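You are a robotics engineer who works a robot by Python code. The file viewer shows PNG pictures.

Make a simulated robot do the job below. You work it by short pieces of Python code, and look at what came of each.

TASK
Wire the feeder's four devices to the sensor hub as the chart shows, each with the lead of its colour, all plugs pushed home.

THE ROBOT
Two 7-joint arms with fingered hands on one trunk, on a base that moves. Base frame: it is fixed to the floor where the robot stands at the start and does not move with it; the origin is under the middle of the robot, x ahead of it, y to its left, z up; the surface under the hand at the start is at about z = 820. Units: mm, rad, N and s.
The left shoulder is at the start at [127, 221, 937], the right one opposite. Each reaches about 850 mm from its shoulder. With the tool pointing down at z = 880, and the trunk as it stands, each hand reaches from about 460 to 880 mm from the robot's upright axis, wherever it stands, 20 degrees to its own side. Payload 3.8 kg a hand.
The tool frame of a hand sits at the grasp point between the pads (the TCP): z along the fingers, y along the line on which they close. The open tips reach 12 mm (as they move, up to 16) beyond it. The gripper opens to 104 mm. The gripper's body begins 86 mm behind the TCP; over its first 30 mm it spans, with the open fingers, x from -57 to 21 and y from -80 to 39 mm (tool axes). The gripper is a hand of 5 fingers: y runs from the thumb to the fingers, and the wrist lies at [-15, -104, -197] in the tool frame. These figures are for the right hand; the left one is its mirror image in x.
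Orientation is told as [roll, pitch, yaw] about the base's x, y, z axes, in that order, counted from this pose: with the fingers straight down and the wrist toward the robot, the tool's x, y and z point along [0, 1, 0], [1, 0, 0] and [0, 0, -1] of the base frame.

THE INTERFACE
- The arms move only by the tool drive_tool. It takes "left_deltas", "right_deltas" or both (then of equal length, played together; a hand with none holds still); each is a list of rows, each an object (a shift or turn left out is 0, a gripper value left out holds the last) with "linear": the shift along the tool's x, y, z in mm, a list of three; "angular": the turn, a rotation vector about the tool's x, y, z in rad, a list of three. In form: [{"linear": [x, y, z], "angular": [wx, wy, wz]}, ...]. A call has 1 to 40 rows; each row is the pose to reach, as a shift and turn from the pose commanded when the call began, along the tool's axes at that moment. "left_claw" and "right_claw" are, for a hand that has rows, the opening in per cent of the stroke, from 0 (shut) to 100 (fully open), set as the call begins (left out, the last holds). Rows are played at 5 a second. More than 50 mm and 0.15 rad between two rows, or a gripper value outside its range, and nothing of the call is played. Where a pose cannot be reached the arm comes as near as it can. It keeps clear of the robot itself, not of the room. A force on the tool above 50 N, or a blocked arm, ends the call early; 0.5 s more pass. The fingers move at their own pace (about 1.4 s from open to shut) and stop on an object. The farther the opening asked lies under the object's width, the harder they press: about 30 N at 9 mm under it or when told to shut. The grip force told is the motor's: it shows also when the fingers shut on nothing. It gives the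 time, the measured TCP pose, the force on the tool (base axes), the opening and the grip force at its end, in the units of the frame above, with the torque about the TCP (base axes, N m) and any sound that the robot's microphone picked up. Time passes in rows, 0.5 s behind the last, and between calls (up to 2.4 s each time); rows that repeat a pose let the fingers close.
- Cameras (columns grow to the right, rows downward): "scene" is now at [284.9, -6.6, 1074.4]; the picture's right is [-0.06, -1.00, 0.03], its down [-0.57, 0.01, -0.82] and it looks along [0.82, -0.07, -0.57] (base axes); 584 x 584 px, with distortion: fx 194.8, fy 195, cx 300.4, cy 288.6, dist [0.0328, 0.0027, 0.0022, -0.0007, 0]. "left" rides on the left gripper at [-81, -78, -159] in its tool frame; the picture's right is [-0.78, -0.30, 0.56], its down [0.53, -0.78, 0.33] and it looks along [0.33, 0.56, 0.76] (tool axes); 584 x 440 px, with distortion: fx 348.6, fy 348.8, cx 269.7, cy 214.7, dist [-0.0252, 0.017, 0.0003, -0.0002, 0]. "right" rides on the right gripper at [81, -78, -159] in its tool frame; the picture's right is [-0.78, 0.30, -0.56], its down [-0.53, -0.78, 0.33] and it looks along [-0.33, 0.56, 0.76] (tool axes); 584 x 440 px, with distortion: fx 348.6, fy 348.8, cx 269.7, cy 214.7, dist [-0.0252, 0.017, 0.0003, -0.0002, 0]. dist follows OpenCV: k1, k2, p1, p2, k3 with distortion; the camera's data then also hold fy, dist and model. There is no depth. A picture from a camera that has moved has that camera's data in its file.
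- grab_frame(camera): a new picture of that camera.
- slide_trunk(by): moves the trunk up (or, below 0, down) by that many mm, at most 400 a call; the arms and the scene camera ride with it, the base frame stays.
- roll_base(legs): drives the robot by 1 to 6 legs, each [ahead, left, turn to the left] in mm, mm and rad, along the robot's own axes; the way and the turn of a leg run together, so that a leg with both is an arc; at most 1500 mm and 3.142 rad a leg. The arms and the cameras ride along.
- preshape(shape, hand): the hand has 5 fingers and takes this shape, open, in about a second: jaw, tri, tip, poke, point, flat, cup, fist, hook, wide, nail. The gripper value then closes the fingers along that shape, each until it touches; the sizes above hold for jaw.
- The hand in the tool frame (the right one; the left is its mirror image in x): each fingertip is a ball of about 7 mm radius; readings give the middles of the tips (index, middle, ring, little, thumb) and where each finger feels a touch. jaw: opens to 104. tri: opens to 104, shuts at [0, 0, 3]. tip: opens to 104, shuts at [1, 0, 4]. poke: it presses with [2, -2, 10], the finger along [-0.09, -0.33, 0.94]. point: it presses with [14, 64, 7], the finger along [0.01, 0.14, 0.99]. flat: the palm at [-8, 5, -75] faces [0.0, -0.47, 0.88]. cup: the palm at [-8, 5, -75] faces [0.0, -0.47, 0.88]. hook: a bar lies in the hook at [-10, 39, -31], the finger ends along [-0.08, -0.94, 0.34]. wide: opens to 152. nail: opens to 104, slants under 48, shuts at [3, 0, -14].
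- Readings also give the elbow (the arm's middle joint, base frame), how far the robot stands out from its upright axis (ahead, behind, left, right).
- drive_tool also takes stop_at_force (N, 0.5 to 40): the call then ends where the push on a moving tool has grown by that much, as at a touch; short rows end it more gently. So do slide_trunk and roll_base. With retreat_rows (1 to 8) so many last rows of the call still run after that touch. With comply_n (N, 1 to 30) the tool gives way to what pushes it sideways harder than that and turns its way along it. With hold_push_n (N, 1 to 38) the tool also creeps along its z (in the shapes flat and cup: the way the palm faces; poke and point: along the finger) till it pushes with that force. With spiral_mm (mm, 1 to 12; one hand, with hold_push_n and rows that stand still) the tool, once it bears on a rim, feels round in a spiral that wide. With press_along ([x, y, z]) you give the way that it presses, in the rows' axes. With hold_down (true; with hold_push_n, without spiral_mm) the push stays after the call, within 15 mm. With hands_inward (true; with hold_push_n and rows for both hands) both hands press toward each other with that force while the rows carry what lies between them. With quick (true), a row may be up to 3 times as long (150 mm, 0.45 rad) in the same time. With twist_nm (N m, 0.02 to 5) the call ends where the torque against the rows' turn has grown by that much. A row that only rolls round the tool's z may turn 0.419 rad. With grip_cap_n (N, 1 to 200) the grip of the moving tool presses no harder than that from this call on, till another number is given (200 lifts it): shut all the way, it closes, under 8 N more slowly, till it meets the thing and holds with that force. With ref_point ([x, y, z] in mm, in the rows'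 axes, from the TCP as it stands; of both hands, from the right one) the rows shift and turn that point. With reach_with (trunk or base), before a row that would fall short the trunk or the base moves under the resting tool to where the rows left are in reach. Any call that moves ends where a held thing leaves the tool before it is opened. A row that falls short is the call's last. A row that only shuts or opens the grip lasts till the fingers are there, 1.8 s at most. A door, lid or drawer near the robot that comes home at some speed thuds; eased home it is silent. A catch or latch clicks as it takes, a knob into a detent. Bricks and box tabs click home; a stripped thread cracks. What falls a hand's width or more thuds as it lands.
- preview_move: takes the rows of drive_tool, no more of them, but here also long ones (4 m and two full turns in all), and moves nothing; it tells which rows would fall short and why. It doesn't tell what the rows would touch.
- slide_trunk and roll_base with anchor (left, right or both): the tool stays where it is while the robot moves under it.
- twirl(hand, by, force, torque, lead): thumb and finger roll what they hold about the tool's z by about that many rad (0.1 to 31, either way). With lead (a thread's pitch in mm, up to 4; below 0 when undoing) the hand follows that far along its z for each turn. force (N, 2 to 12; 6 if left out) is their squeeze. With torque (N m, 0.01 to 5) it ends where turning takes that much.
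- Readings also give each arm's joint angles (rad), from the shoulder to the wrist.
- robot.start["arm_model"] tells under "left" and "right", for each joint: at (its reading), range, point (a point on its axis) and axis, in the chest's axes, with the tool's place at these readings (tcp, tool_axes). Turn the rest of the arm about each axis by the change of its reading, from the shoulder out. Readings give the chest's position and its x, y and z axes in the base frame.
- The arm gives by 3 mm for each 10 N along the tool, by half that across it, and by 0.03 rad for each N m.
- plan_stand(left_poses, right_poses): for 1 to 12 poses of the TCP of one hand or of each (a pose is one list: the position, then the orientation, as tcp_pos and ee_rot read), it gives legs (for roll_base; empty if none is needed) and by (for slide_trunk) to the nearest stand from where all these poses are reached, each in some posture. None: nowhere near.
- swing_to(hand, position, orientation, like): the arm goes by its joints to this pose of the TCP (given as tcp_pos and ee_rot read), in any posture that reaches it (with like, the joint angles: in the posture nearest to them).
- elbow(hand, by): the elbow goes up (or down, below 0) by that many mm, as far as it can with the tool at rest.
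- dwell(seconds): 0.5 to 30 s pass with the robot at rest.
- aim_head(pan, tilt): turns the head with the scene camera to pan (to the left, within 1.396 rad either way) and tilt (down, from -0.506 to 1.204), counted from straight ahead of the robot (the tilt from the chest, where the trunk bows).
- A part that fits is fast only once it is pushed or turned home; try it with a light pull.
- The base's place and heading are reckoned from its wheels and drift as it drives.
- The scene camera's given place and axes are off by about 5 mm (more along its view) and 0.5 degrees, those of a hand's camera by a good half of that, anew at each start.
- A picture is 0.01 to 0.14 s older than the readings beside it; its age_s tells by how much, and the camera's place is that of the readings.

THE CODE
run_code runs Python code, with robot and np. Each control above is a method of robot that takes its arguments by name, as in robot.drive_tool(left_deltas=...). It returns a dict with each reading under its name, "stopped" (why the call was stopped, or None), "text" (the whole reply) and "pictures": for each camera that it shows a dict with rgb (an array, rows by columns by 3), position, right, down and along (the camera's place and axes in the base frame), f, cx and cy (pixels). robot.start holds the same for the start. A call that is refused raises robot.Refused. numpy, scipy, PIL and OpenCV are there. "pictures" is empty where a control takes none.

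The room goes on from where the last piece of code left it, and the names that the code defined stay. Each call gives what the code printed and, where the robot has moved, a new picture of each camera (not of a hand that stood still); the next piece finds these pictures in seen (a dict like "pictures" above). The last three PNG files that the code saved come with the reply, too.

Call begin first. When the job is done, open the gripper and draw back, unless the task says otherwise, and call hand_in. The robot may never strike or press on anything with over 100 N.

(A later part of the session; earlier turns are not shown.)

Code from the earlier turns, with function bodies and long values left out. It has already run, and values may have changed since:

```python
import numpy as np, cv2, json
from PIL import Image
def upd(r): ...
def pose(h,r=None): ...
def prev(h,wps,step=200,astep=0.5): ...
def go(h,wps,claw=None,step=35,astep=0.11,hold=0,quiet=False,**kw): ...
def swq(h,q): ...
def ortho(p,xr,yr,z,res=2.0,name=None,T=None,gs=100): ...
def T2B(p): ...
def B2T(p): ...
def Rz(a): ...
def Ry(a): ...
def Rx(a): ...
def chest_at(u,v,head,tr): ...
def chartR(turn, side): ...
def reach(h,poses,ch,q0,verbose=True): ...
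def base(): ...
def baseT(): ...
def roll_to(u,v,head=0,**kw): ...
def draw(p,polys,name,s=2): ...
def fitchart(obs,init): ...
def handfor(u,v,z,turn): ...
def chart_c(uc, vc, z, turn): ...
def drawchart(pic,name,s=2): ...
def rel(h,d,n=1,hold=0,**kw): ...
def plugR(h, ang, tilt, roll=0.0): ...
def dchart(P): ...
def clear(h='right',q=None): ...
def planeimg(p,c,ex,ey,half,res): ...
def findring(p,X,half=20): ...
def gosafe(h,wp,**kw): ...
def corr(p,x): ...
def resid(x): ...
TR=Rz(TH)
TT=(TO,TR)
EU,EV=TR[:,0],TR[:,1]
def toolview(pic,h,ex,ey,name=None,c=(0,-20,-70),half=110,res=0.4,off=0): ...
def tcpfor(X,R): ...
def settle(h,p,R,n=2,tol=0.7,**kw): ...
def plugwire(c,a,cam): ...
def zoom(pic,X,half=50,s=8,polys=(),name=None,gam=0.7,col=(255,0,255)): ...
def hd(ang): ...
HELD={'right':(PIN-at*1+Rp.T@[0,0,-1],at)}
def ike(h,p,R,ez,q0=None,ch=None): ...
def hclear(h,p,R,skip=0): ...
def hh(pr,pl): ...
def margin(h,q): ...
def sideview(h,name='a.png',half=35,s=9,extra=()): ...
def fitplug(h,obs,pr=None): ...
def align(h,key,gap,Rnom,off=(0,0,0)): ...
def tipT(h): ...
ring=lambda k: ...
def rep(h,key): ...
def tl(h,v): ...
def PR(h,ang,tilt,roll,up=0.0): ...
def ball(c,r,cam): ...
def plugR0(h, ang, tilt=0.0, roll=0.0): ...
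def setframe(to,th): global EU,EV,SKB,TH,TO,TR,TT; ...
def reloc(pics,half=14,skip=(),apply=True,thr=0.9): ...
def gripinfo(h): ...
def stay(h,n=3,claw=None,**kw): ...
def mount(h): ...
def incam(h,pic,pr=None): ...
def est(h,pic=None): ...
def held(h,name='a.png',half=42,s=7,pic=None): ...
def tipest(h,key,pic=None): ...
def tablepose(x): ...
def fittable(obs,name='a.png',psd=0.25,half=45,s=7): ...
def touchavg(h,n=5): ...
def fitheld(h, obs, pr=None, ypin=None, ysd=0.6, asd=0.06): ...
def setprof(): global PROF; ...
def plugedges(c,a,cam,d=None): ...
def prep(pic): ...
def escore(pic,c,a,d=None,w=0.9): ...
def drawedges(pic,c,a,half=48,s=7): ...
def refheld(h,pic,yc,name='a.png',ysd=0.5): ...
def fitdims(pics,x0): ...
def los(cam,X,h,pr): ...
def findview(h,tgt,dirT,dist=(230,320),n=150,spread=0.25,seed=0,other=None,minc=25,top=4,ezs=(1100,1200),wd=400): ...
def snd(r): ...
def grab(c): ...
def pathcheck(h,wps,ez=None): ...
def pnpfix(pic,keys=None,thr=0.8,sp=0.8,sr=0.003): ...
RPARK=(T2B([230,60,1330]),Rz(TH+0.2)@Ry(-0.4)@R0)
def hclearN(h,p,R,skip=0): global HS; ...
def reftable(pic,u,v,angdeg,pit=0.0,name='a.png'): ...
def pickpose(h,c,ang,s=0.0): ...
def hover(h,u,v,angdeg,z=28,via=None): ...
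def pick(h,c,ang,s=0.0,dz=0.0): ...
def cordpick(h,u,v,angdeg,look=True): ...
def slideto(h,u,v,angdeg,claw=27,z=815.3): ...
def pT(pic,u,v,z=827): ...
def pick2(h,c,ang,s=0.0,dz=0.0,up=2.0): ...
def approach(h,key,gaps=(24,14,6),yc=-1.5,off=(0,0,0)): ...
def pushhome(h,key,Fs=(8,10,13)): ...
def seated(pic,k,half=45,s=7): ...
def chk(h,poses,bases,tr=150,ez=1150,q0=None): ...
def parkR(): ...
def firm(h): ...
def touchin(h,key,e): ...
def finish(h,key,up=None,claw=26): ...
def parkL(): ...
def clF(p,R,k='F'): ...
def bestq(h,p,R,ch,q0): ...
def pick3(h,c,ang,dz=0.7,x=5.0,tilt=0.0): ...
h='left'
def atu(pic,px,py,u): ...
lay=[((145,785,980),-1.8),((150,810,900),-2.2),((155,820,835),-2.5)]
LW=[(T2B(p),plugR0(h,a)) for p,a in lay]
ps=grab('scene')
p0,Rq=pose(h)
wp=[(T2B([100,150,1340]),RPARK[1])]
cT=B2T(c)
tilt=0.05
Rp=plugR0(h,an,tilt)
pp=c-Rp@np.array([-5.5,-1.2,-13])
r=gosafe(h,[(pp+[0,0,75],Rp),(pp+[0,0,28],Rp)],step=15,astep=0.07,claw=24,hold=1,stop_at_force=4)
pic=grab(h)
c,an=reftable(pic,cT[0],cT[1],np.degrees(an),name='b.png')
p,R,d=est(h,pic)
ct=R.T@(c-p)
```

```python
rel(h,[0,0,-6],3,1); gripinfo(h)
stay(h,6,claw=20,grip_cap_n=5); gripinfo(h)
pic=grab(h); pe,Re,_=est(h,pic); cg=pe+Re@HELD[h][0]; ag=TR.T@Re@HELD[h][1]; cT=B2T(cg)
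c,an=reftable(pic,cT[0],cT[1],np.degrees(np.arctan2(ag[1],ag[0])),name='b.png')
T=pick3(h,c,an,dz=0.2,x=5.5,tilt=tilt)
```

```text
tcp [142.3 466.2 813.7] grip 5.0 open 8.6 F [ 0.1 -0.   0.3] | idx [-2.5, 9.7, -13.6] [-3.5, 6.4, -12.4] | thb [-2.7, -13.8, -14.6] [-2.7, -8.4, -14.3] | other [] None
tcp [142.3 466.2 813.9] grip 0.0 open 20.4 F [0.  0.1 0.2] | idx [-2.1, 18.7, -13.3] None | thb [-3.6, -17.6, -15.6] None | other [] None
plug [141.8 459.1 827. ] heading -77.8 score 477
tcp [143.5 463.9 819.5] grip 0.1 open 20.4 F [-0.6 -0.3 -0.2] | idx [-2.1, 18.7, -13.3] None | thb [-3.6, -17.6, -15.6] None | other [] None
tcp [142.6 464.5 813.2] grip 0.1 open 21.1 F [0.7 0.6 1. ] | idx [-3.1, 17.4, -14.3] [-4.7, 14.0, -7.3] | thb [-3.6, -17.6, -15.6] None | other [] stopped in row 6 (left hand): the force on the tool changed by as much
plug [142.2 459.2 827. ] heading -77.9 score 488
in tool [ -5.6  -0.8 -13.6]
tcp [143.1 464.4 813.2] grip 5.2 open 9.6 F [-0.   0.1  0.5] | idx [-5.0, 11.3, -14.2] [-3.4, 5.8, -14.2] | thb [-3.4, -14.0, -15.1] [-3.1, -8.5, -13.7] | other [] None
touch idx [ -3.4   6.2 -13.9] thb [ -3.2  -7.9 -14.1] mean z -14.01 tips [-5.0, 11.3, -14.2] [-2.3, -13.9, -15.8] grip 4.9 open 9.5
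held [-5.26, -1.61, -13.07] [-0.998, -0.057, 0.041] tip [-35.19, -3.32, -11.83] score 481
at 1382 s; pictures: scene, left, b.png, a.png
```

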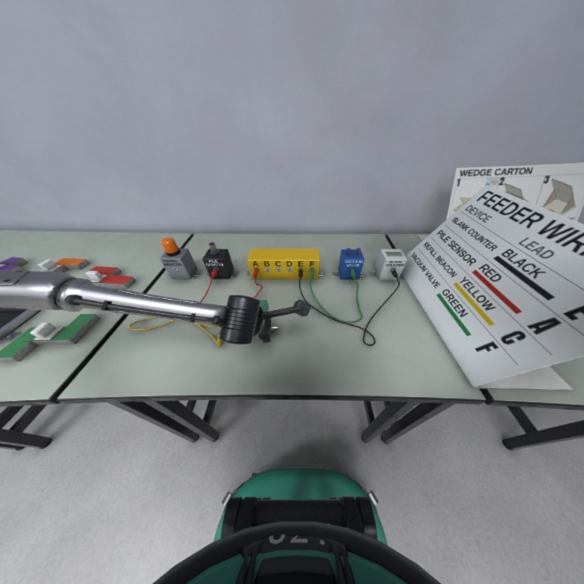

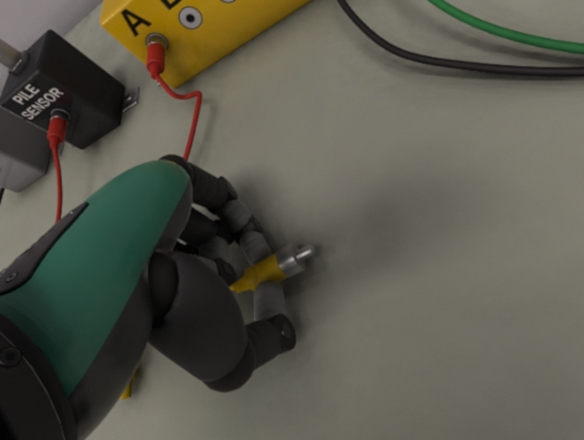

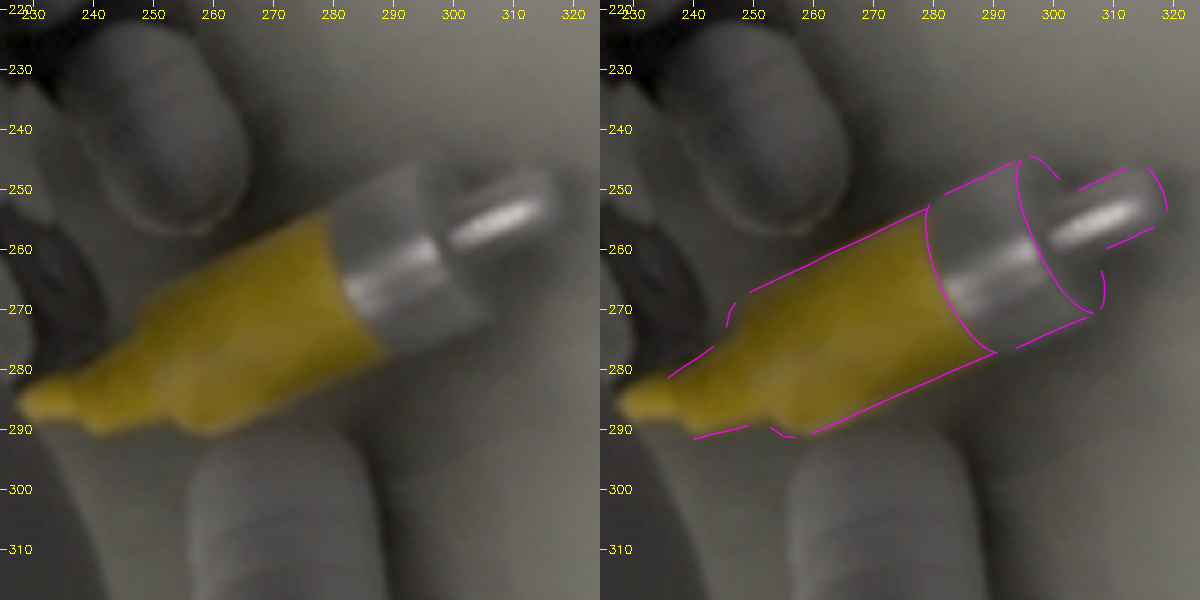

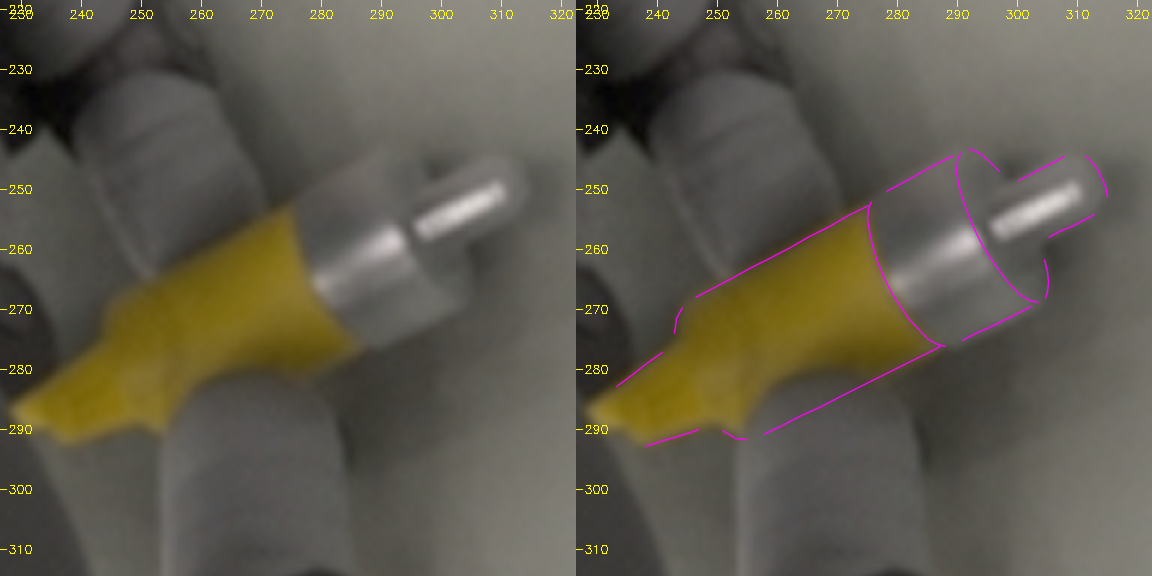

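```python
stay(h,5,claw=0,grip_cap_n=10); touchavg(h,3); key='C'
pe,Re=align(h,key,-12,plugR0(h,0,tilt)); print(hclearN(h,pe,Re,0),clF(pe,Re,'E'),clF(pe,Re,'A'))
wps=[(T2B([150,455,852]),plugR0(h,-1.25,tilt)),(T2B([215,440,858]),plugR0(h,-0.75,tilt))]
pathcheck(h,wps+[(pe,Re)]); r=gosafe(h,wps,step=9,astep=0.05,hold=2); pA=grab(h)
r=gosafe(h,[(T2B([225,447,856]),plugR0(h,-0.38,tilt))],step=9,astep=0.05,hold=2); pB=grab(h)
reloc([pA,pB],skip=('A','pile','F','vac','E','cnt'),thr=0.85)
p1,R1=align(h,key,42,plugR0(h,0,tilt)); r=gosafe(h,[(p1,R1)],step=9,astep=0.05,hold=2); gripinfo(h)
pic=grab(h); refheld(h,pic,-1.5,ysd=0.3); tipest(h,key,pic); prev(h,[align(h,key,-12,plugR0(h,0,tilt))]);
```

```text
touch idx [ -2.9   5.6 -14.1] thb [ -2.7  -7.7 -14.8] mean z -14.45 tips [-3.4, 10.0, -14.3] [-3.5, -13.1, -15.1] grip 9.9 open 8.4
{'hub': (10, 8), 'table': (36, 0), 'pile': (115, 3)} (22, 6) (18, 3)
{'table': 17, 'hub': 9, 'ik': np.float64(-0.001)} [1.81, -0.3, -2.56, 0.44, 2.0, -1.63, 2.25]
left [213.6 440.1 858.2] F [-0.2, 0.9, -0.3] open 8.0 None [1.794, 0.4, -1.84, 1.777, 1.026, -1.677, 2.232] [  27.8  684.5 1136.9]
left [227.3 447.5 856.4] F [0.1, 0.5, 0.0] open 8.0 None [1.744, 0.29, -1.792, 1.552, 1.141, -1.827, 2.45] [  34.5  652.6 1125. ]
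reloc ['D', 'C', 'B', 'D', 'C', 'B'] [-1.2 -1.3] -0.0004 rms 1.4
left [269.7 448.4 848.3] F [0.3, 0.8, -0.8] open 8.1 None [1.663, 0.079, -1.726, 1.047, 1.211, -1.925, 2.564] [  38.2  594.1 1102.1]
tcp [269.7 448.4 848.3] grip 10.7 open 8.1 F [0.3 0.5 0.2] | idx [-3.6, 9.1, -13.7] [-4.2, 7.0, -14.1] | thb [-2.3, -13.7, -14.6] [-2.6, -7.8, -12.7] | other [] None
held [-5.59, -1.86, -12.62] [-0.989, -0.149, -0.013] tip [-35.25, -6.34, -13.0] score 538
tip-sock [-44.6  -3.9  -0. ] axis [0.994, -0.097, 0.055] cam-tcp [-1.7  1.1 -0. ]
left hand would fall short: row 1 (row 1: the arm is stretched; short by 10.0 mm and 0.017 rad; the last pose is in reach with the trunk moved by -50.0 mm; with reach_with the robot looks for a place from which the rows are in reach)
left fingertips at the last pose, as now bent (base frame): [[754.0, 181.0, 865.0], [746.0, 167.0, 910.0], [730.0, 161.0, 917.0], [718.0, 157.0, 922.0], [757.0, 159.0, 866.0]]
at 1393 s; pictures: scene, left, a.png
```

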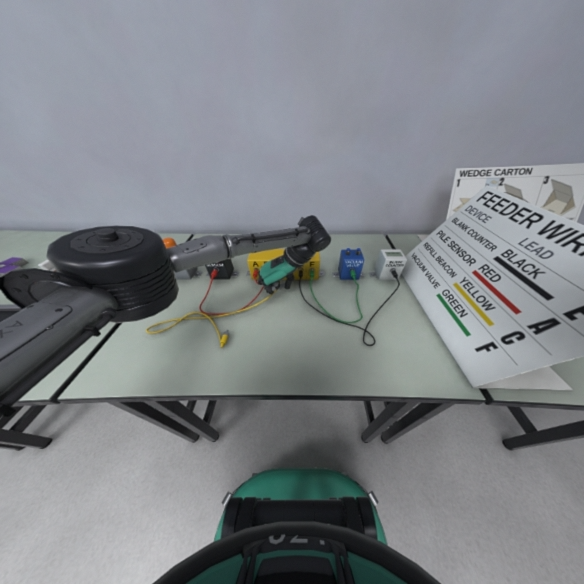

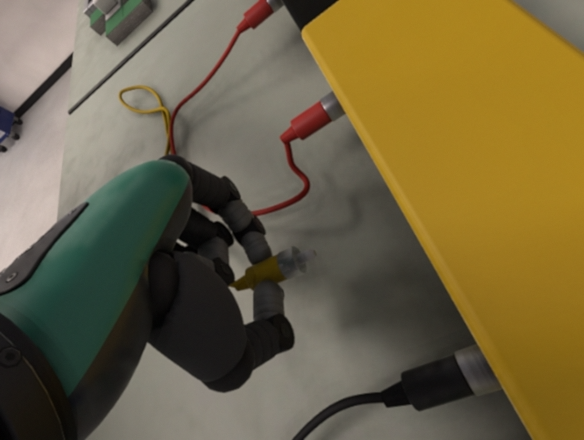

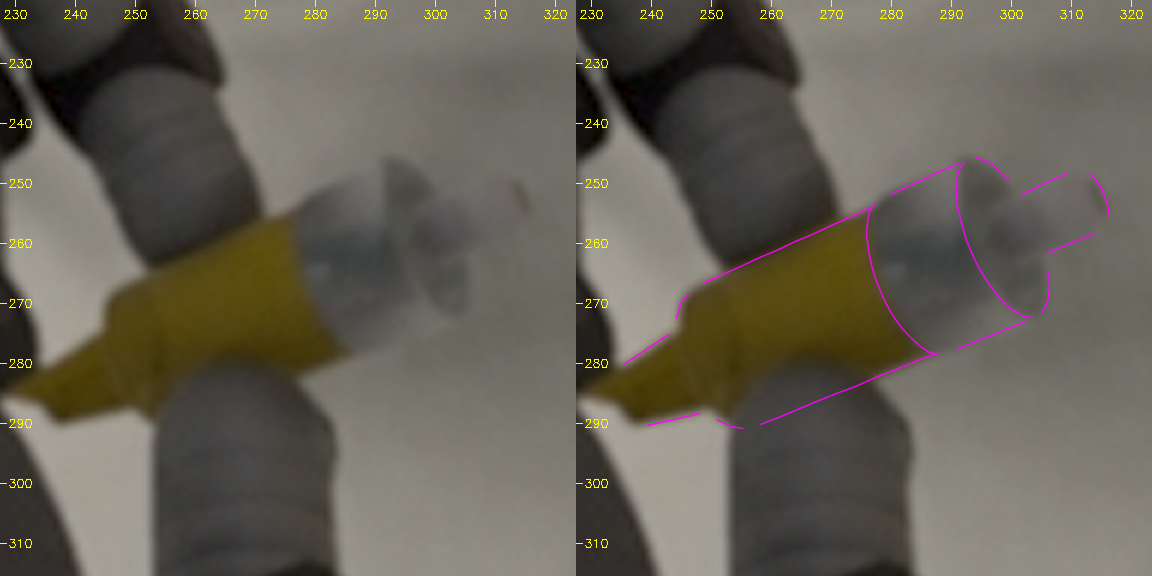

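```python
stay(h,4,claw=0,grip_cap_n=13)
r=gosafe(h,[(T2B([255,425,862]),plugR0(h,-0.3,tilt)),(T2B([215,440,860]),plugR0(h,-0.5,tilt))],step=8,astep=0.05,hold=1)
r=roll_to(-262,345,anchor='left'); print(B2T(r['left_tcp_pos']),clear())
r=upd(robot.elbow(hand='left',by=40)); print(B2T(r['left_elbow']),r['left_joint angles'])
r=gosafe(h,[(T2B([205,450,858]),plugR0(h,-0.75,tilt))],step=9,astep=0.05,hold=2); pA=grab(h)
r=gosafe(h,[(T2B([225,447,856]),plugR0(h,-0.45,tilt))],step=9,astep=0.05,hold=2); pB=grab(h)
reloc([pA,pB],skip=('A','pile','F','vac','E','cnt'),thr=0.85)
refheld(h,pB,-1.5,ysd=0.3)
pe,Re=align(h,key,-12,plugR0(h,0,tilt)); print(hclearN(h,pe,Re,0),clF(pe,Re,'E'),clF(pe,Re,'A')); pathcheck(h,[(pe,Re)]); prev(h,[(pe,Re)]);
```

```text
left [215.3 442.1 860.8] F [-0.4, 0.1, -0.4] open 7.1 None [1.759, 0.325, -1.796, 1.658, 1.11, -1.801, 2.412] [  34.6  664.1 1130.6]
base [-260.2  346.6   -0. ] -0.001 None [545.0, 377.0, 389.0, 514.0]
[215.7 442.  861. ] {'elbow': [-12.0, -89.0, 1183.0], 'ce': 38, 'cf': 71, 'cw': 376}
[  70.   664.7 1169.2] [1.922, 0.424, -1.957, 1.897, 1.229, -1.73, 2.56]
left [203.7 447.4 857.9] F [-1.0, 0.2, 0.0] open 7.3 None [1.963, 0.522, -2.011, 2.053, 1.107, -1.616, 2.398] [  61.1  690.8 1174.9]
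left [226.5 449.7 856.6] F [-0.4, -0.3, 0.2] open 7.3 None [1.899, 0.424, -1.953, 1.847, 1.225, -1.74, 2.553] [  69.   663.1 1162.5]
reloc ['D', 'C', 'B', 'D', 'C', 'B'] [-1.2  0.4] -0.0004 rms 1.45
held [-5.95, -1.7, -11.97] [-0.996, -0.087, -0.013] tip [-35.84, -4.32, -12.36] score 562
{'hub': (7, 8), 'table': (37, 0), 'pile': (115, 3)} (22, 6) (19, 3)
{'table': 18, 'hub': 7, 'ik': np.float64(-0.0)} [1.92, 0.0, -2.23, 0.97, 1.74, -1.69, 2.5]
every row is in reach
left fingertips at the last pose, as now bent (base frame): [[752.0, 179.0, 865.0], [743.0, 165.0, 910.0], [727.0, 160.0, 917.0], [715.0, 157.0, 922.0], [755.0, 156.0, 866.0]]
at 1404 s; pictures: scene, right, left, a.png
```

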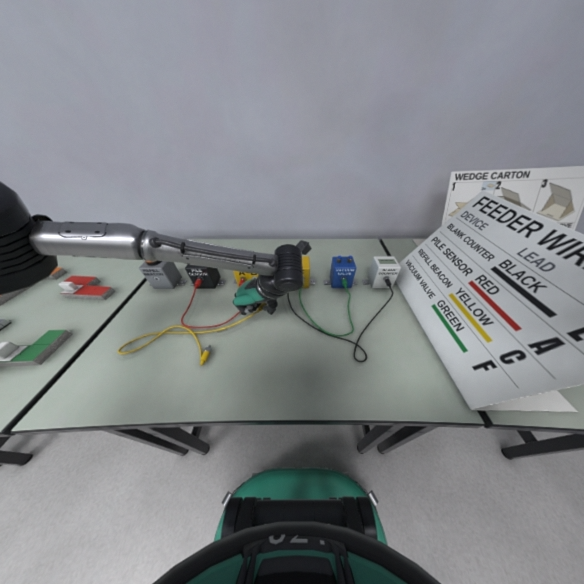

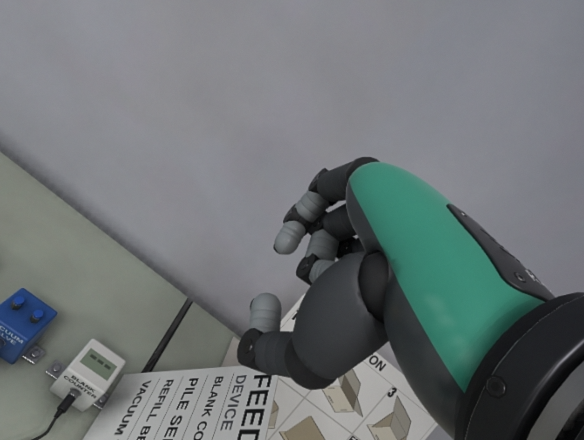

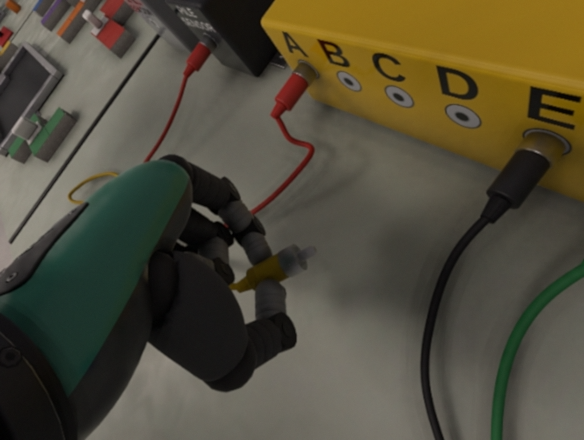

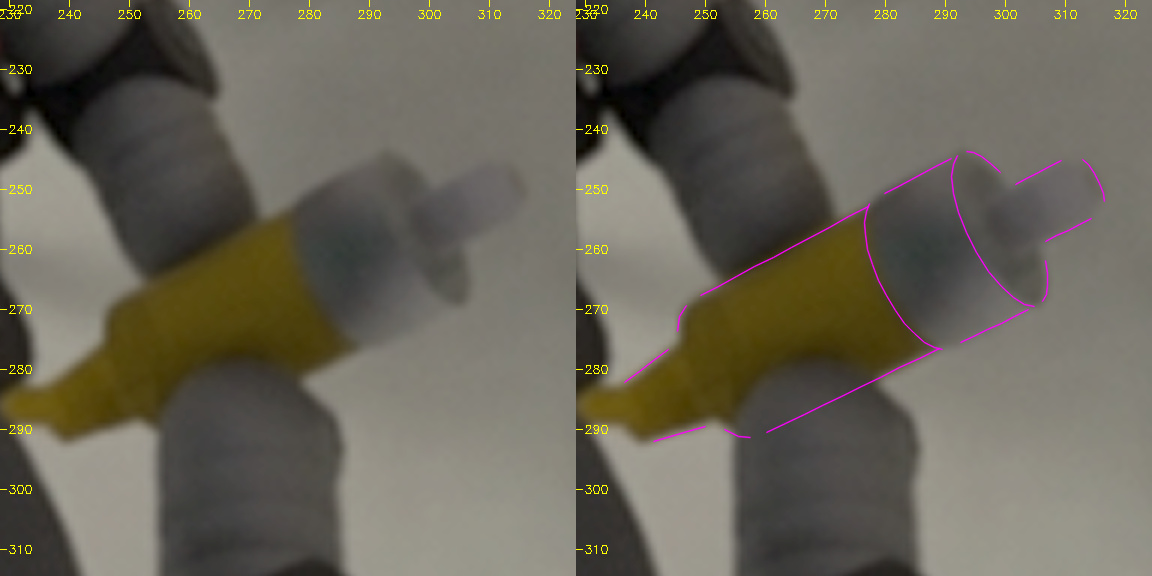

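```python
r=upd(robot.elbow(hand='right',by=70)); print(clear())
def fused(h,pic):
    p,R,_=est(h,pic); return incam(h,pic,(p,R))
PS=[fused(h,pA),fused(h,pB)]
for (u,v,z,a) in [(222,452,860,-0.55),(228,445,858,-0.35),(224,448,856,-0.48)]:
    r=go(h,[(T2B([u,v,z]),plugR0(h,a,tilt))],step=9,astep=0.05,hold=2,quiet=True); PS.append(fused(h,grab(h)))
reloc(PS,skip=('A','pile','F','vac','E','cnt'),thr=0.85)
p1,R1=align(h,key,42,plugR0(h,0,tilt)); r=gosafe(h,[(p1,R1)],step=9,astep=0.05,hold=2); gripinfo(h)
pic=grab(h); refheld(h,pic,-1.5,ysd=0.3); tipest(h,key,pic)
```

```text
{'elbow': [-110.0, -125.0, 1247.0], 'ce': 130, 'cf': 163, 'cw': 374}
reloc ['D', 'C', 'B', 'D', 'C', 'B', 'D', 'C', 'B', 'D', 'C', 'D', 'C', 'B'] [-0.   0.1] -0.0011 rms 0.76
left [269.1 449.4 850.3] F [0.2, -0.8, -0.2] open 7.3 None [1.838, 0.215, -1.95, 1.326, 1.508, -1.85, 2.71] [  84.4  602.  1144.3]
tcp [269.1 449.4 850.3] grip 12.5 open 7.3 F [-0.6  0.1 -0. ] | idx [-3.6, 9.1, -13.7] [-4.1, 6.5, -13.3] | thb [-3.9, -13.0, -15.8] [-4.1, -8.2, -14.3] | other [] None
held [-6.49, -1.35, -11.83] [-1.0, 0.011, -0.01] tip [-36.49, -1.03, -12.13] score 578
tip-sock [-43.3   2.5  -0.9] axis [0.996, 0.094, -0.003] cam-tcp [-1.2 -0.6 -0.2]
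at 1412 s; pictures: scene, left, a.png
```

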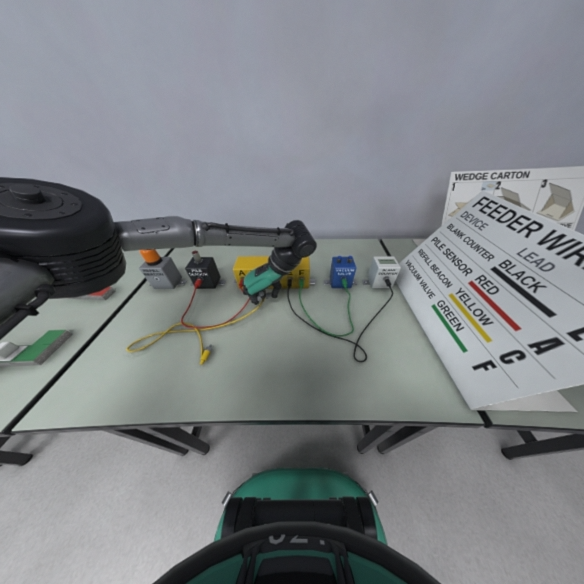

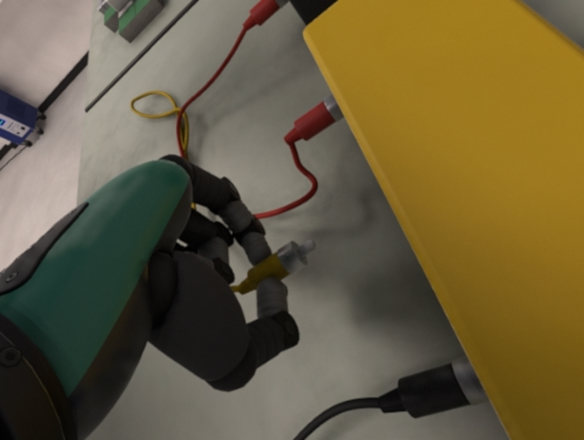

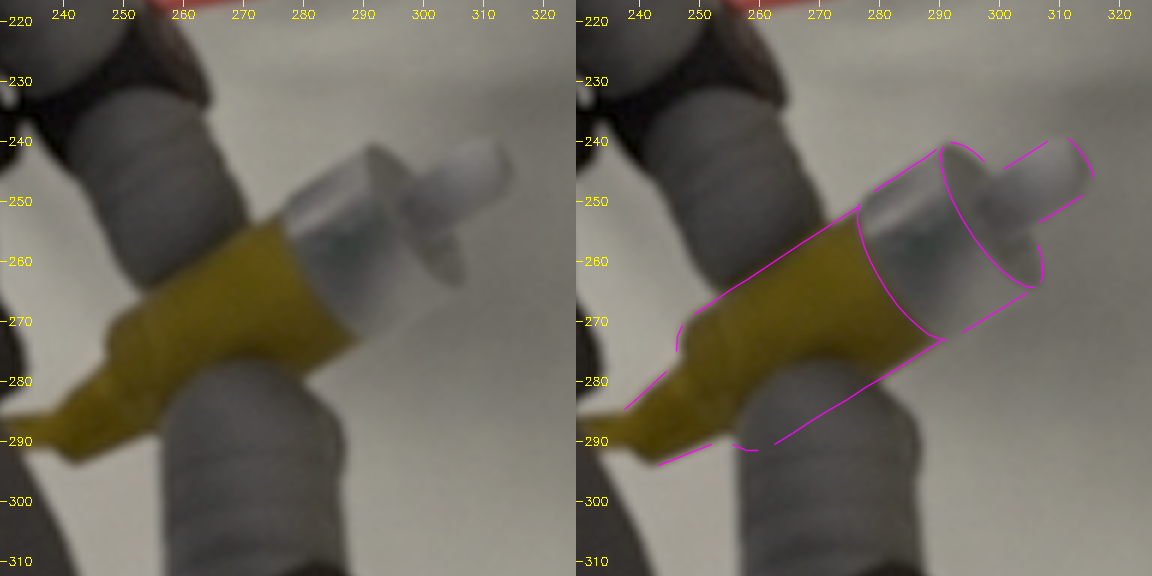

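```python
for i in range(3):
    upd(robot.dwell(seconds=1)); pic=grab(h); refheld(h,pic,-1.5,ysd=0.3,name=None)
p1,R1=align(h,key,30,plugR0(h,0,tilt)); r=gosafe(h,[(p1,R1)],step=5,astep=0.03,hold=2); gripinfo(h)
for i in range(2):
    upd(robot.dwell(seconds=1)); pic=grab(h); refheld(h,pic,-1.5,ysd=0.3)
tipest(h,key,pic)
```

```text
held [-5.77, -1.81, -12.01] [-0.992, -0.123, -0.018] tip [-35.54, -5.49, -12.56] score 572
held [-5.78, -1.72, -11.93] [-0.996, -0.094, -0.0] tip [-35.65, -4.53, -11.94] score 591
held [-5.81, -1.73, -11.96] [-0.996, -0.094, 0.001] tip [-35.67, -4.55, -11.93] score 562
left [283.4 450.3 852. ] F [-0.5, 0.3, 0.1] open 7.3 None [1.829, 0.188, -1.951, 1.258, 1.491, -1.847, 2.684] [  88.3  595.6 1147.2]
tcp [283.4 450.3 852. ] grip 13.1 open 7.3 F [ 0.  -0.2  0.4] | idx [-3.6, 9.1, -13.7] [-4.2, 5.6, -13.7] | thb [-3.0, -13.5, -14.7] [-2.6, -8.3, -13.8] | other [] None
held [-5.88, -1.68, -11.79] [-0.996, -0.088, -0.006] tip [-35.76, -4.32, -11.97] score 573
held [-6.36, -1.43, -11.58] [-1.0, -0.009, -0.005] tip [-36.36, -1.71, -11.72] score 575
tip-sock [-29.1   3.2   1.1] axis [0.997, 0.081, 0.007] cam-tcp [-0.6 -0.5  0.1]
at 1418 s; pictures: scene, left, a.png
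```

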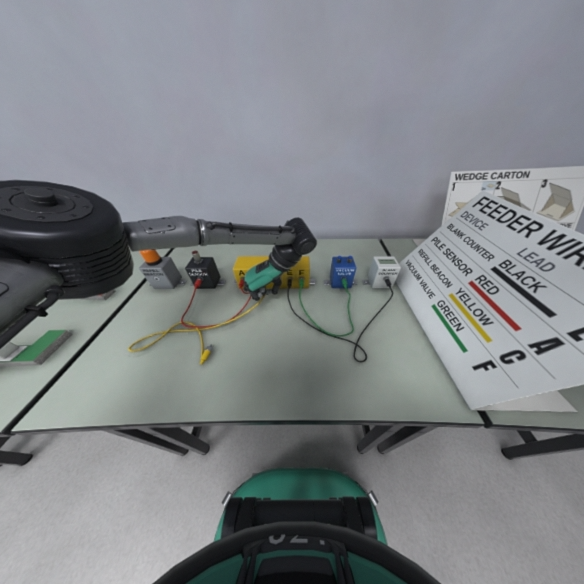

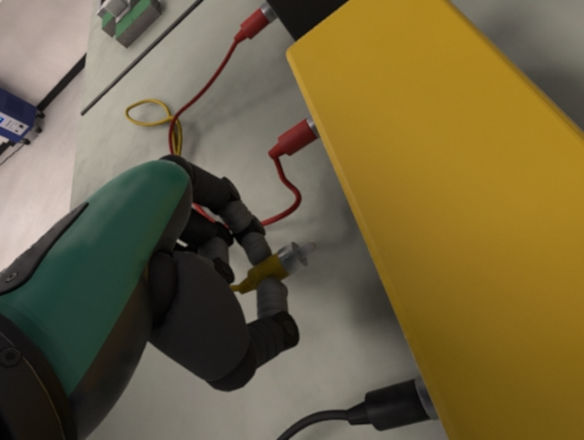

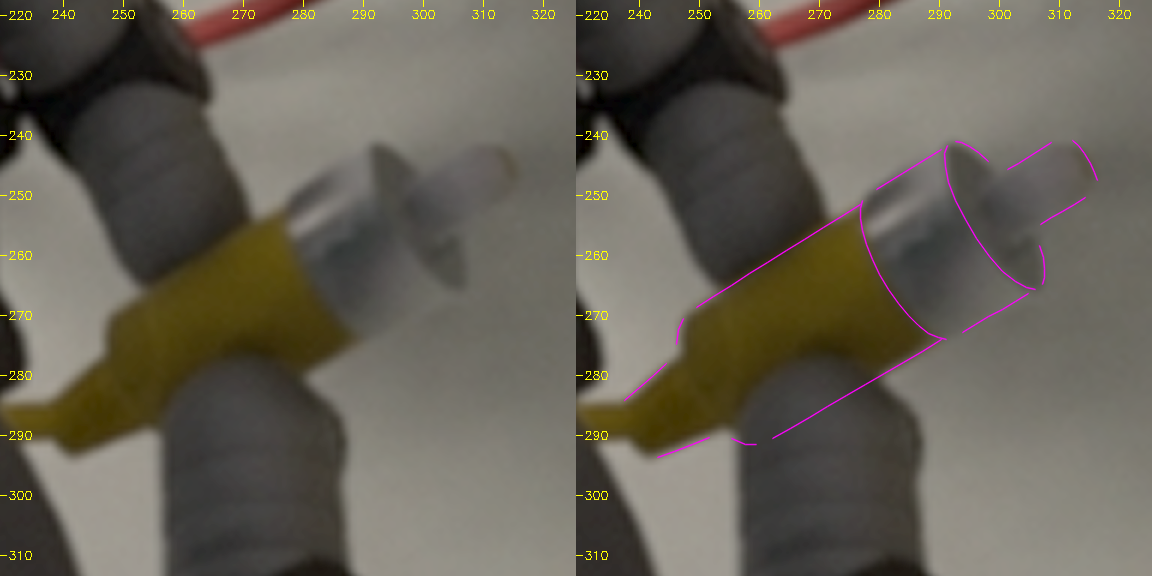

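```python
stay(h,5,claw=0,grip_cap_n=15); touchavg(h,2)
for i in range(7):
    upd(robot.dwell(seconds=0.7)); pic=grab(h); refheld(h,pic,-1.5,ysd=0.3,name=None)
```

```text
touch idx [ -8.1   4.8 -12.9] thb [ -5.8  -8.3 -13.8] mean z -13.32 tips [-8.7, 9.4, -13.5] [-5.5, -14.1, -15.3] grip 15.1 open 7.1
held [-6.45, -0.93, -9.95] [-0.992, 0.125, -0.02] tip [-36.21, 2.82, -10.53] score 569
held [-6.65, -0.81, -10.25] [-0.988, 0.152, -0.021] tip [-36.3, 3.75, -10.89] score 580
held [-6.2, -1.1, -10.71] [-0.996, 0.089, -0.019] tip [-36.07, 1.58, -11.29] score 569
held [-6.2, -1.08, -10.69] [-0.996, 0.088, -0.018] tip [-36.08, 1.56, -11.24] score 566
held [-5.81, -1.35, -11.14] [-1.0, 0.023, -0.004] tip [-35.8, -0.67, -11.24] score 563
held [-5.7, -1.4, -11.16] [-1.0, -0.001, -0.012] tip [-35.7, -1.44, -11.51] score 570
held [-5.66, -1.41, -11.16] [-1.0, 0.003, -0.001] tip [-35.66, -1.33, -11.19] score 550
at 1426 s; pictures: scene
```

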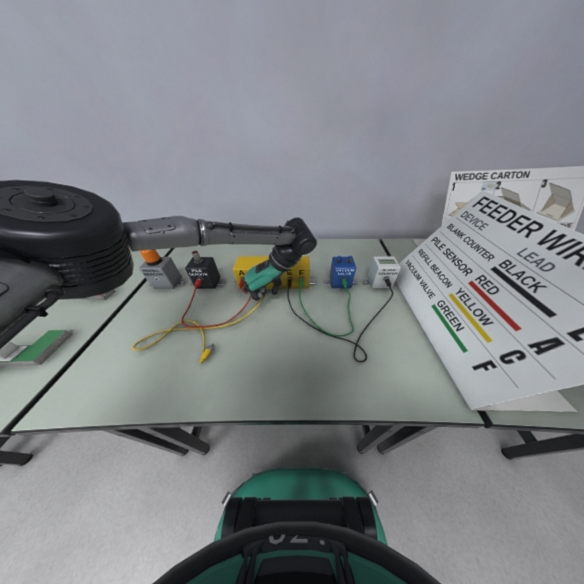

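```python
for i in range(4):
    upd(robot.dwell(seconds=0.8)); pic=grab(h); refheld(h,pic,-1.5,ysd=0.3,name=None)
p1,R1=align(h,key,22,plugR0(h,0,tilt)); r=gosafe(h,[(p1,R1)],step=4,astep=0.03,hold=2); gripinfo(h)
for i in range(3):
    upd(robot.dwell(seconds=0.7)); pic=grab(h); refheld(h,pic,-1.5,ysd=0.3)
tipest(h,key,pic)
```

```text
held [-5.71, -1.42, -11.15] [-1.0, -0.002, -0.011] tip [-35.71, -1.47, -11.48] score 565
held [-5.69, -1.4, -11.14] [-1.0, -0.002, -0.01] tip [-35.69, -1.46, -11.44] score 556
held [-5.65, -1.42, -11.19] [-1.0, 0.002, -0.003] tip [-35.65, -1.35, -11.27] score 553
held [-5.04, -1.6, -11.4] [-0.997, -0.083, 0.005] tip [-34.94, -4.09, -11.25] score 568
left [291.4 449.  850.4] F [0.0, 0.3, 0.3] open 7.2 None [1.824, 0.178, -1.95, 1.225, 1.482, -1.834, 2.665] [  89.4  595.8 1142.2]
tcp [291.4 449.  850.4] grip 14.5 open 7.2 F [-0.3  0.5 -0.1] | idx [-5.1, 9.3, -13.8] [-3.3, 4.2, -12.5] | thb [-0.9, -13.4, -16.4] [-1.7, -7.7, -15.3] | other [] None
held [-4.9, -1.68, -11.57] [-0.993, -0.115, 0.009] tip [-34.7, -5.13, -11.31] score 556
held [-4.91, -1.63, -11.5] [-0.994, -0.103, 0.02] tip [-34.74, -4.73, -10.91] score 583
held [-4.94, -1.65, -11.48] [-0.994, -0.103, 0.018] tip [-34.78, -4.74, -10.94] score 592
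tip-sock [-22.3  -0.3  -0.5] axis [1.0, -0.013, -0.009] cam-tcp [-0.5  2.1  0.7]
at 1432 s; pictures: scene, left, a.png
```

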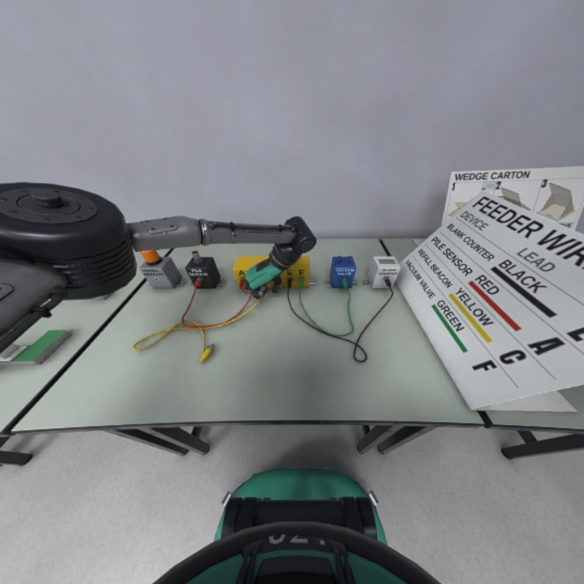

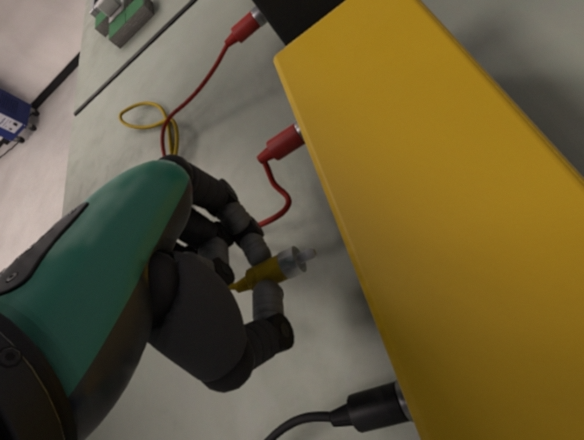

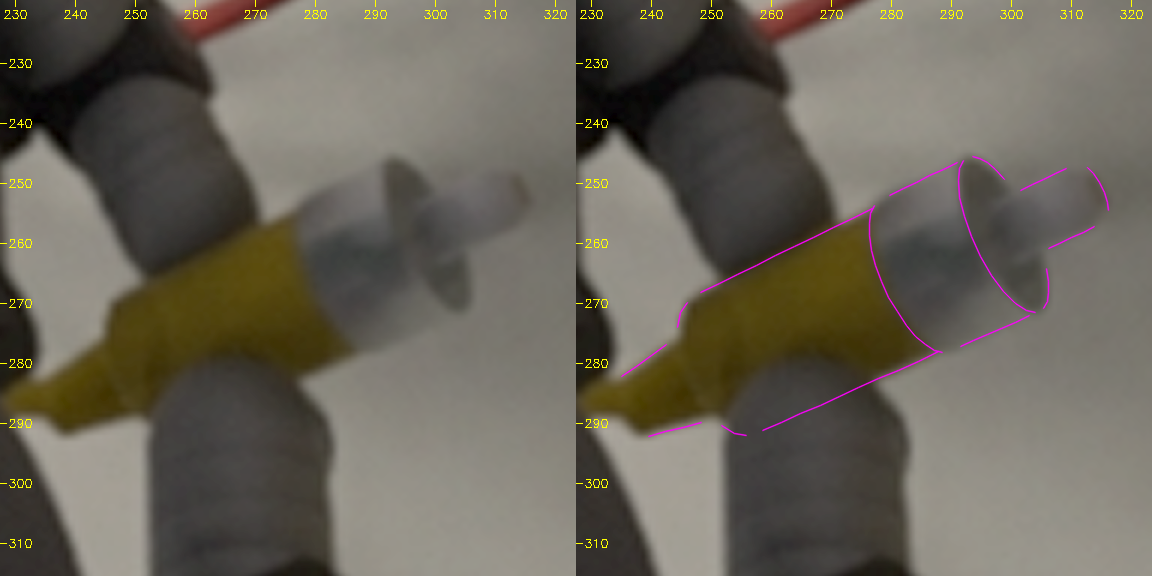

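```python
import inspect
h='left'; key='C'
gripinfo(h)
stay(h,4,claw=0,grip_cap_n=10); gripinfo(h)
for i in range(3):
    pic=grab(h); refheld(h,pic,-1.5,ysd=0.3); tipest(h,key,pic); stay(h,3)
Image.fromarray(pic['rgb']).save('b.png')
```

```text
tcp [291.5 448.7 850.7] grip 14.8 open 7.3 F [ 0.   0.  -0.2] | idx [-5.1, 9.3, -13.8] [-3.0, 5.3, -13.4] | thb [-1.3, -13.0, -14.3] [-2.7, -7.9, -14.4] | other [] None
tcp [291.5 448.7 850.7] grip 10.5 open 7.2 F [ 0.2 -0.1 -0.1] | idx [-5.1, 9.3, -13.8] [-3.6, 5.1, -12.8] | thb [-3.5, -13.0, -15.1] [-3.1, -7.5, -14.1] | other [] None
held [-5.43, -1.71, -10.86] [-0.995, -0.096, -0.002] tip [-35.29, -4.59, -10.93] score 576
tip-sock [-21.8  -0.1  -0.5] axis [1.0, -0.006, 0.012] cam-tcp [-0.5  2.1  0.7]
held [-5.36, -1.68, -10.92] [-0.996, -0.086, 0.002] tip [-35.25, -4.25, -10.87] score 562
tip-sock [-21.8   0.2  -0.5] axis [1.0, 0.004, 0.008] cam-tcp [-0.5  2.1  0.7]
held [-5.4, -1.69, -10.95] [-0.996, -0.088, -0.002] tip [-35.29, -4.32, -10.99] score 567
tip-sock [-21.8   0.1  -0.4] axis [1.0, 0.002, 0.011] cam-tcp [-0.5  2.   0.7]
at 1435 s; pictures: scene, a.png, b.png
```

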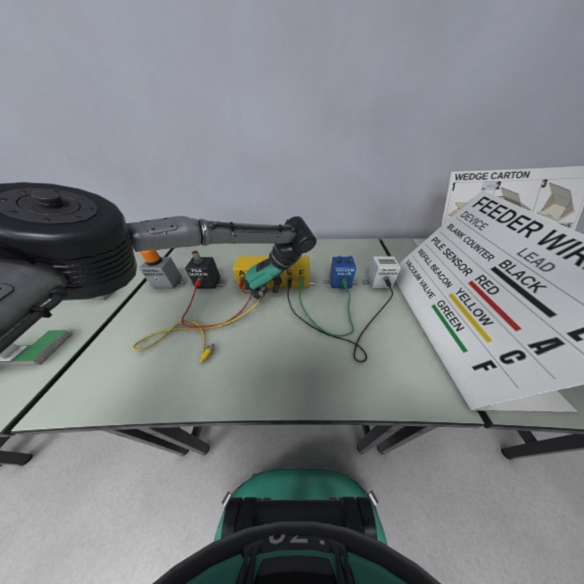

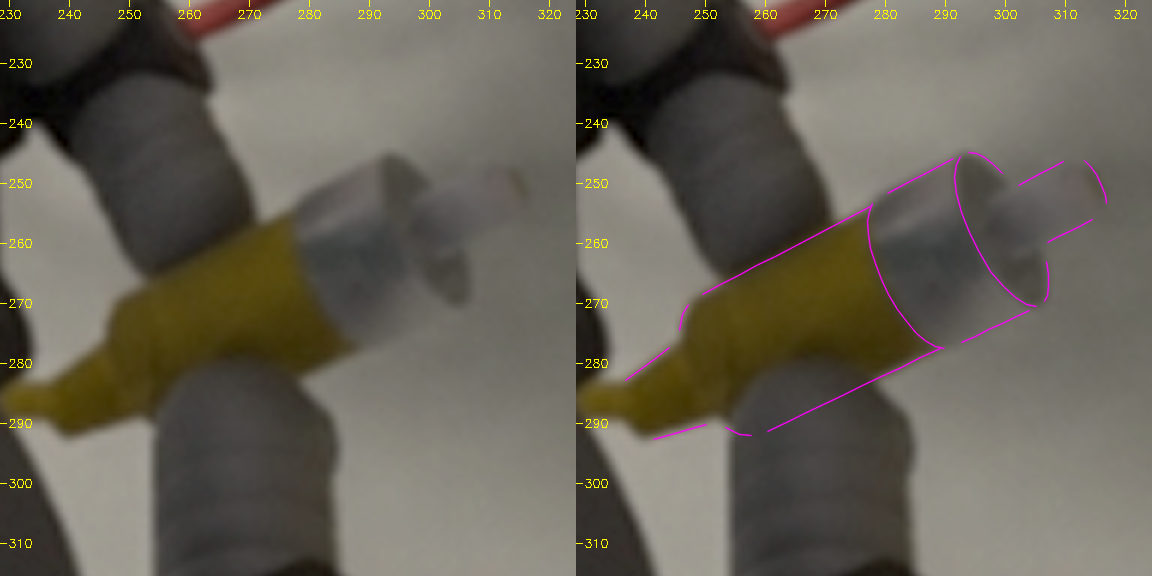

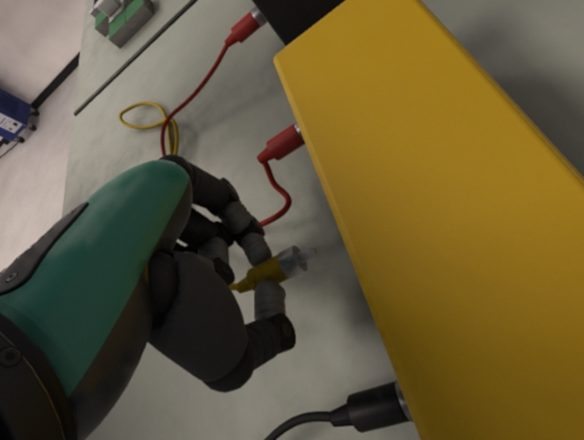

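```python
e,pic=approach(h,key,gaps=(12,5))
refheld(h,pic,-1.5,ysd=0.3); m=tipest(h,key,pic)
if np.linalg.norm(m[1:])<1.3:
    e=touchin(h,key,(e+m)/2)
```

```text
tip-sock [-21.8   0.1  -0.4] axis [1.0, 0.002, 0.011] cam-tcp [-0.5  2.1  0.7]
tip-sock [-11.4  -0.3   0.3] axis [1.0, 0.004, 0.01] cam-tcp [-1.4 -0.7 -0.2]
tip-sock [-6.6 -0.1  0.3] axis [1.0, 0.002, 0.01] cam-tcp [-0.3 -0.9 -0.8]
filtered [-5.6 -0.1  0.1]
tcp [306.5 449.9 852.2] grip 9.8 open 7.5 F [ 0.2 -0.1 -0.6] | idx [-5.1, 9.3, -13.8] [-2.7, 5.1, -13.0] | thb [-3.5, -13.0, -15.1] [-3.3, -7.8, -14.0] | other [] None
held [-5.42, -1.7, -11.0] [-0.995, -0.094, -0.015] tip [-35.28, -4.53, -11.44] score 562
tip-sock [-6.6 -0.3  0.7] axis [1.0, -0.005, 0.023] cam-tcp [-0.3 -0.9 -0.8]
tcp [315.8 450.  851.1] grip 10.0 open 7.6 F [-1.3 -1.1  0.3] | idx [-3.4, 8.9, -13.3] [-3.0, 5.4, -12.1] | thb [-2.3, -14.1, -16.0] [-4.2, -9.0, -14.4] | other [] stopped in row 10 (left hand): the force on the tool changed by as muc
["stopped in row 10 (left hand): the force on the tool changed by as much as was asked; the commanded pose now lies on the row's line, as far along as the tool got"]
tip-sock [ 2.7 -0.2  0.1] axis [1.0, -0.005, 0.023] cam-tcp [-0.3 -0.7  0.2]
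tcp [317.9 450.4 851.5] grip 9.9 open 7.6 F [-3.  -0.7  0.3] | idx [-4.0, 9.8, -14.1] [-3.3, 4.7, -11.4] | thb [-2.3, -14.1, -16.0] [-3.5, -9.1, -14.1] | other [] None
[]
tip-sock [5.  0.2 0.8] axis [1.0, -0.004, 0.025] cam-tcp [ 0.2 -0.8  0.6]
at 1442 s; pictures: scene, left, a.png
```

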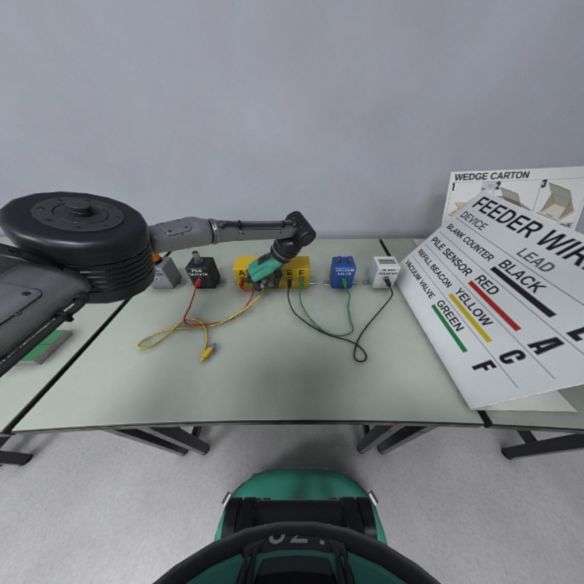

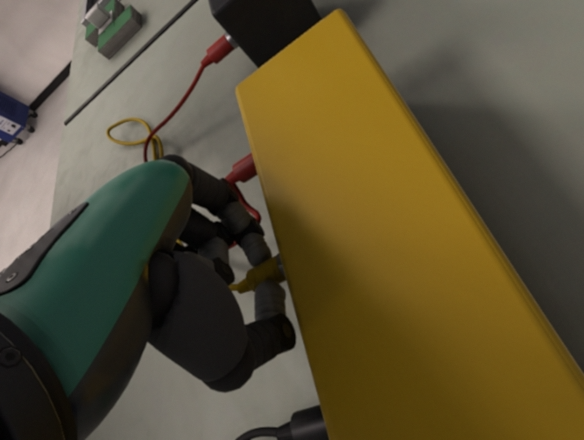

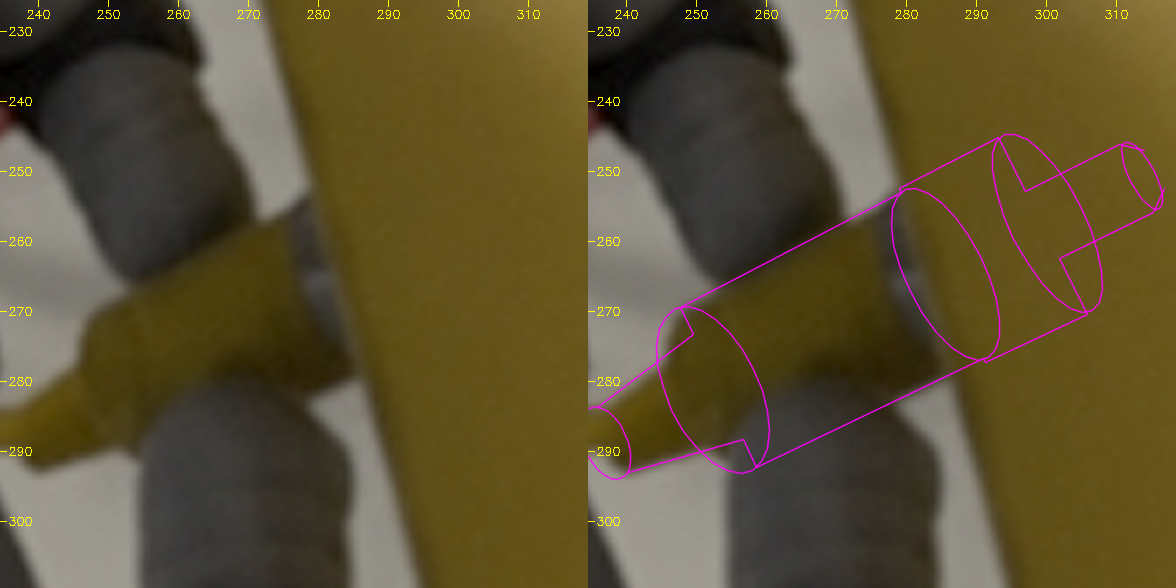

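```python
stay(h,5,claw=0,grip_cap_n=15,hold_push_n=4,press_along=tl(h,EU)); gripinfo(h)
ok=pushhome(h,key,Fs=(8,10,13)); print(ok)
pic=held(h)
```

```text
tcp [318.2 450.8 851.4] grip 14.9 open 7.5 F [-3.5 -0.9  0.1] | idx [-4.0, 9.8, -14.1] [-1.7, 5.2, -12.2] | thb [-1.6, -13.1, -14.3] [-2.7, -8.4, -13.4] | other [] None
tcp [319.4 450.4 851.7] grip 15.6 open 7.5 F [-6.  -0.8  0.2] | idx [-4.0, 9.8, -14.1] [-1.0, 4.3, -11.9] | thb [-1.6, -13.1, -14.3] [-3.3, -8.4, -13.8] | other [] None
8 []
tip-sock [ 6.8  0.7 -0.2] axis [1.0, -0.005, 0.024] cam-tcp [ 0.7  0.3 -1.6]
tcp [322.5 450.  849.8] grip 15.0 open 7.5 F [-8.9 -0.4  0.1] | idx [-4.0, 9.8, -14.1] [-2.3, 5.5, -12.1] | thb [-1.6, -13.1, -14.3] [-3.2, -8.1, -13.8] | other [] None
10 []
tip-sock [ 8.4  0.2 -0.4] axis [1.0, -0.005, 0.024] cam-tcp [-2.2 -0.   1.6]
tcp [325.4 450.  852.3] grip 15.1 open 7.5 F [-9.9 -0.8  0.5] | idx [-4.0, 9.8, -14.1] [-1.8, 4.7, -11.7] | thb [-1.6, -13.1, -14.3] [-3.4, -8.1, -14.0] | other [] None
13 ['heard: snap']
tip-sock [12.5 -0.4  0.6] axis [1.0, -0.004, 0.025] cam-tcp [ 0.2 -1.1 -1.5]
True
at 1450 s; pictures: scene, left, a.png
```

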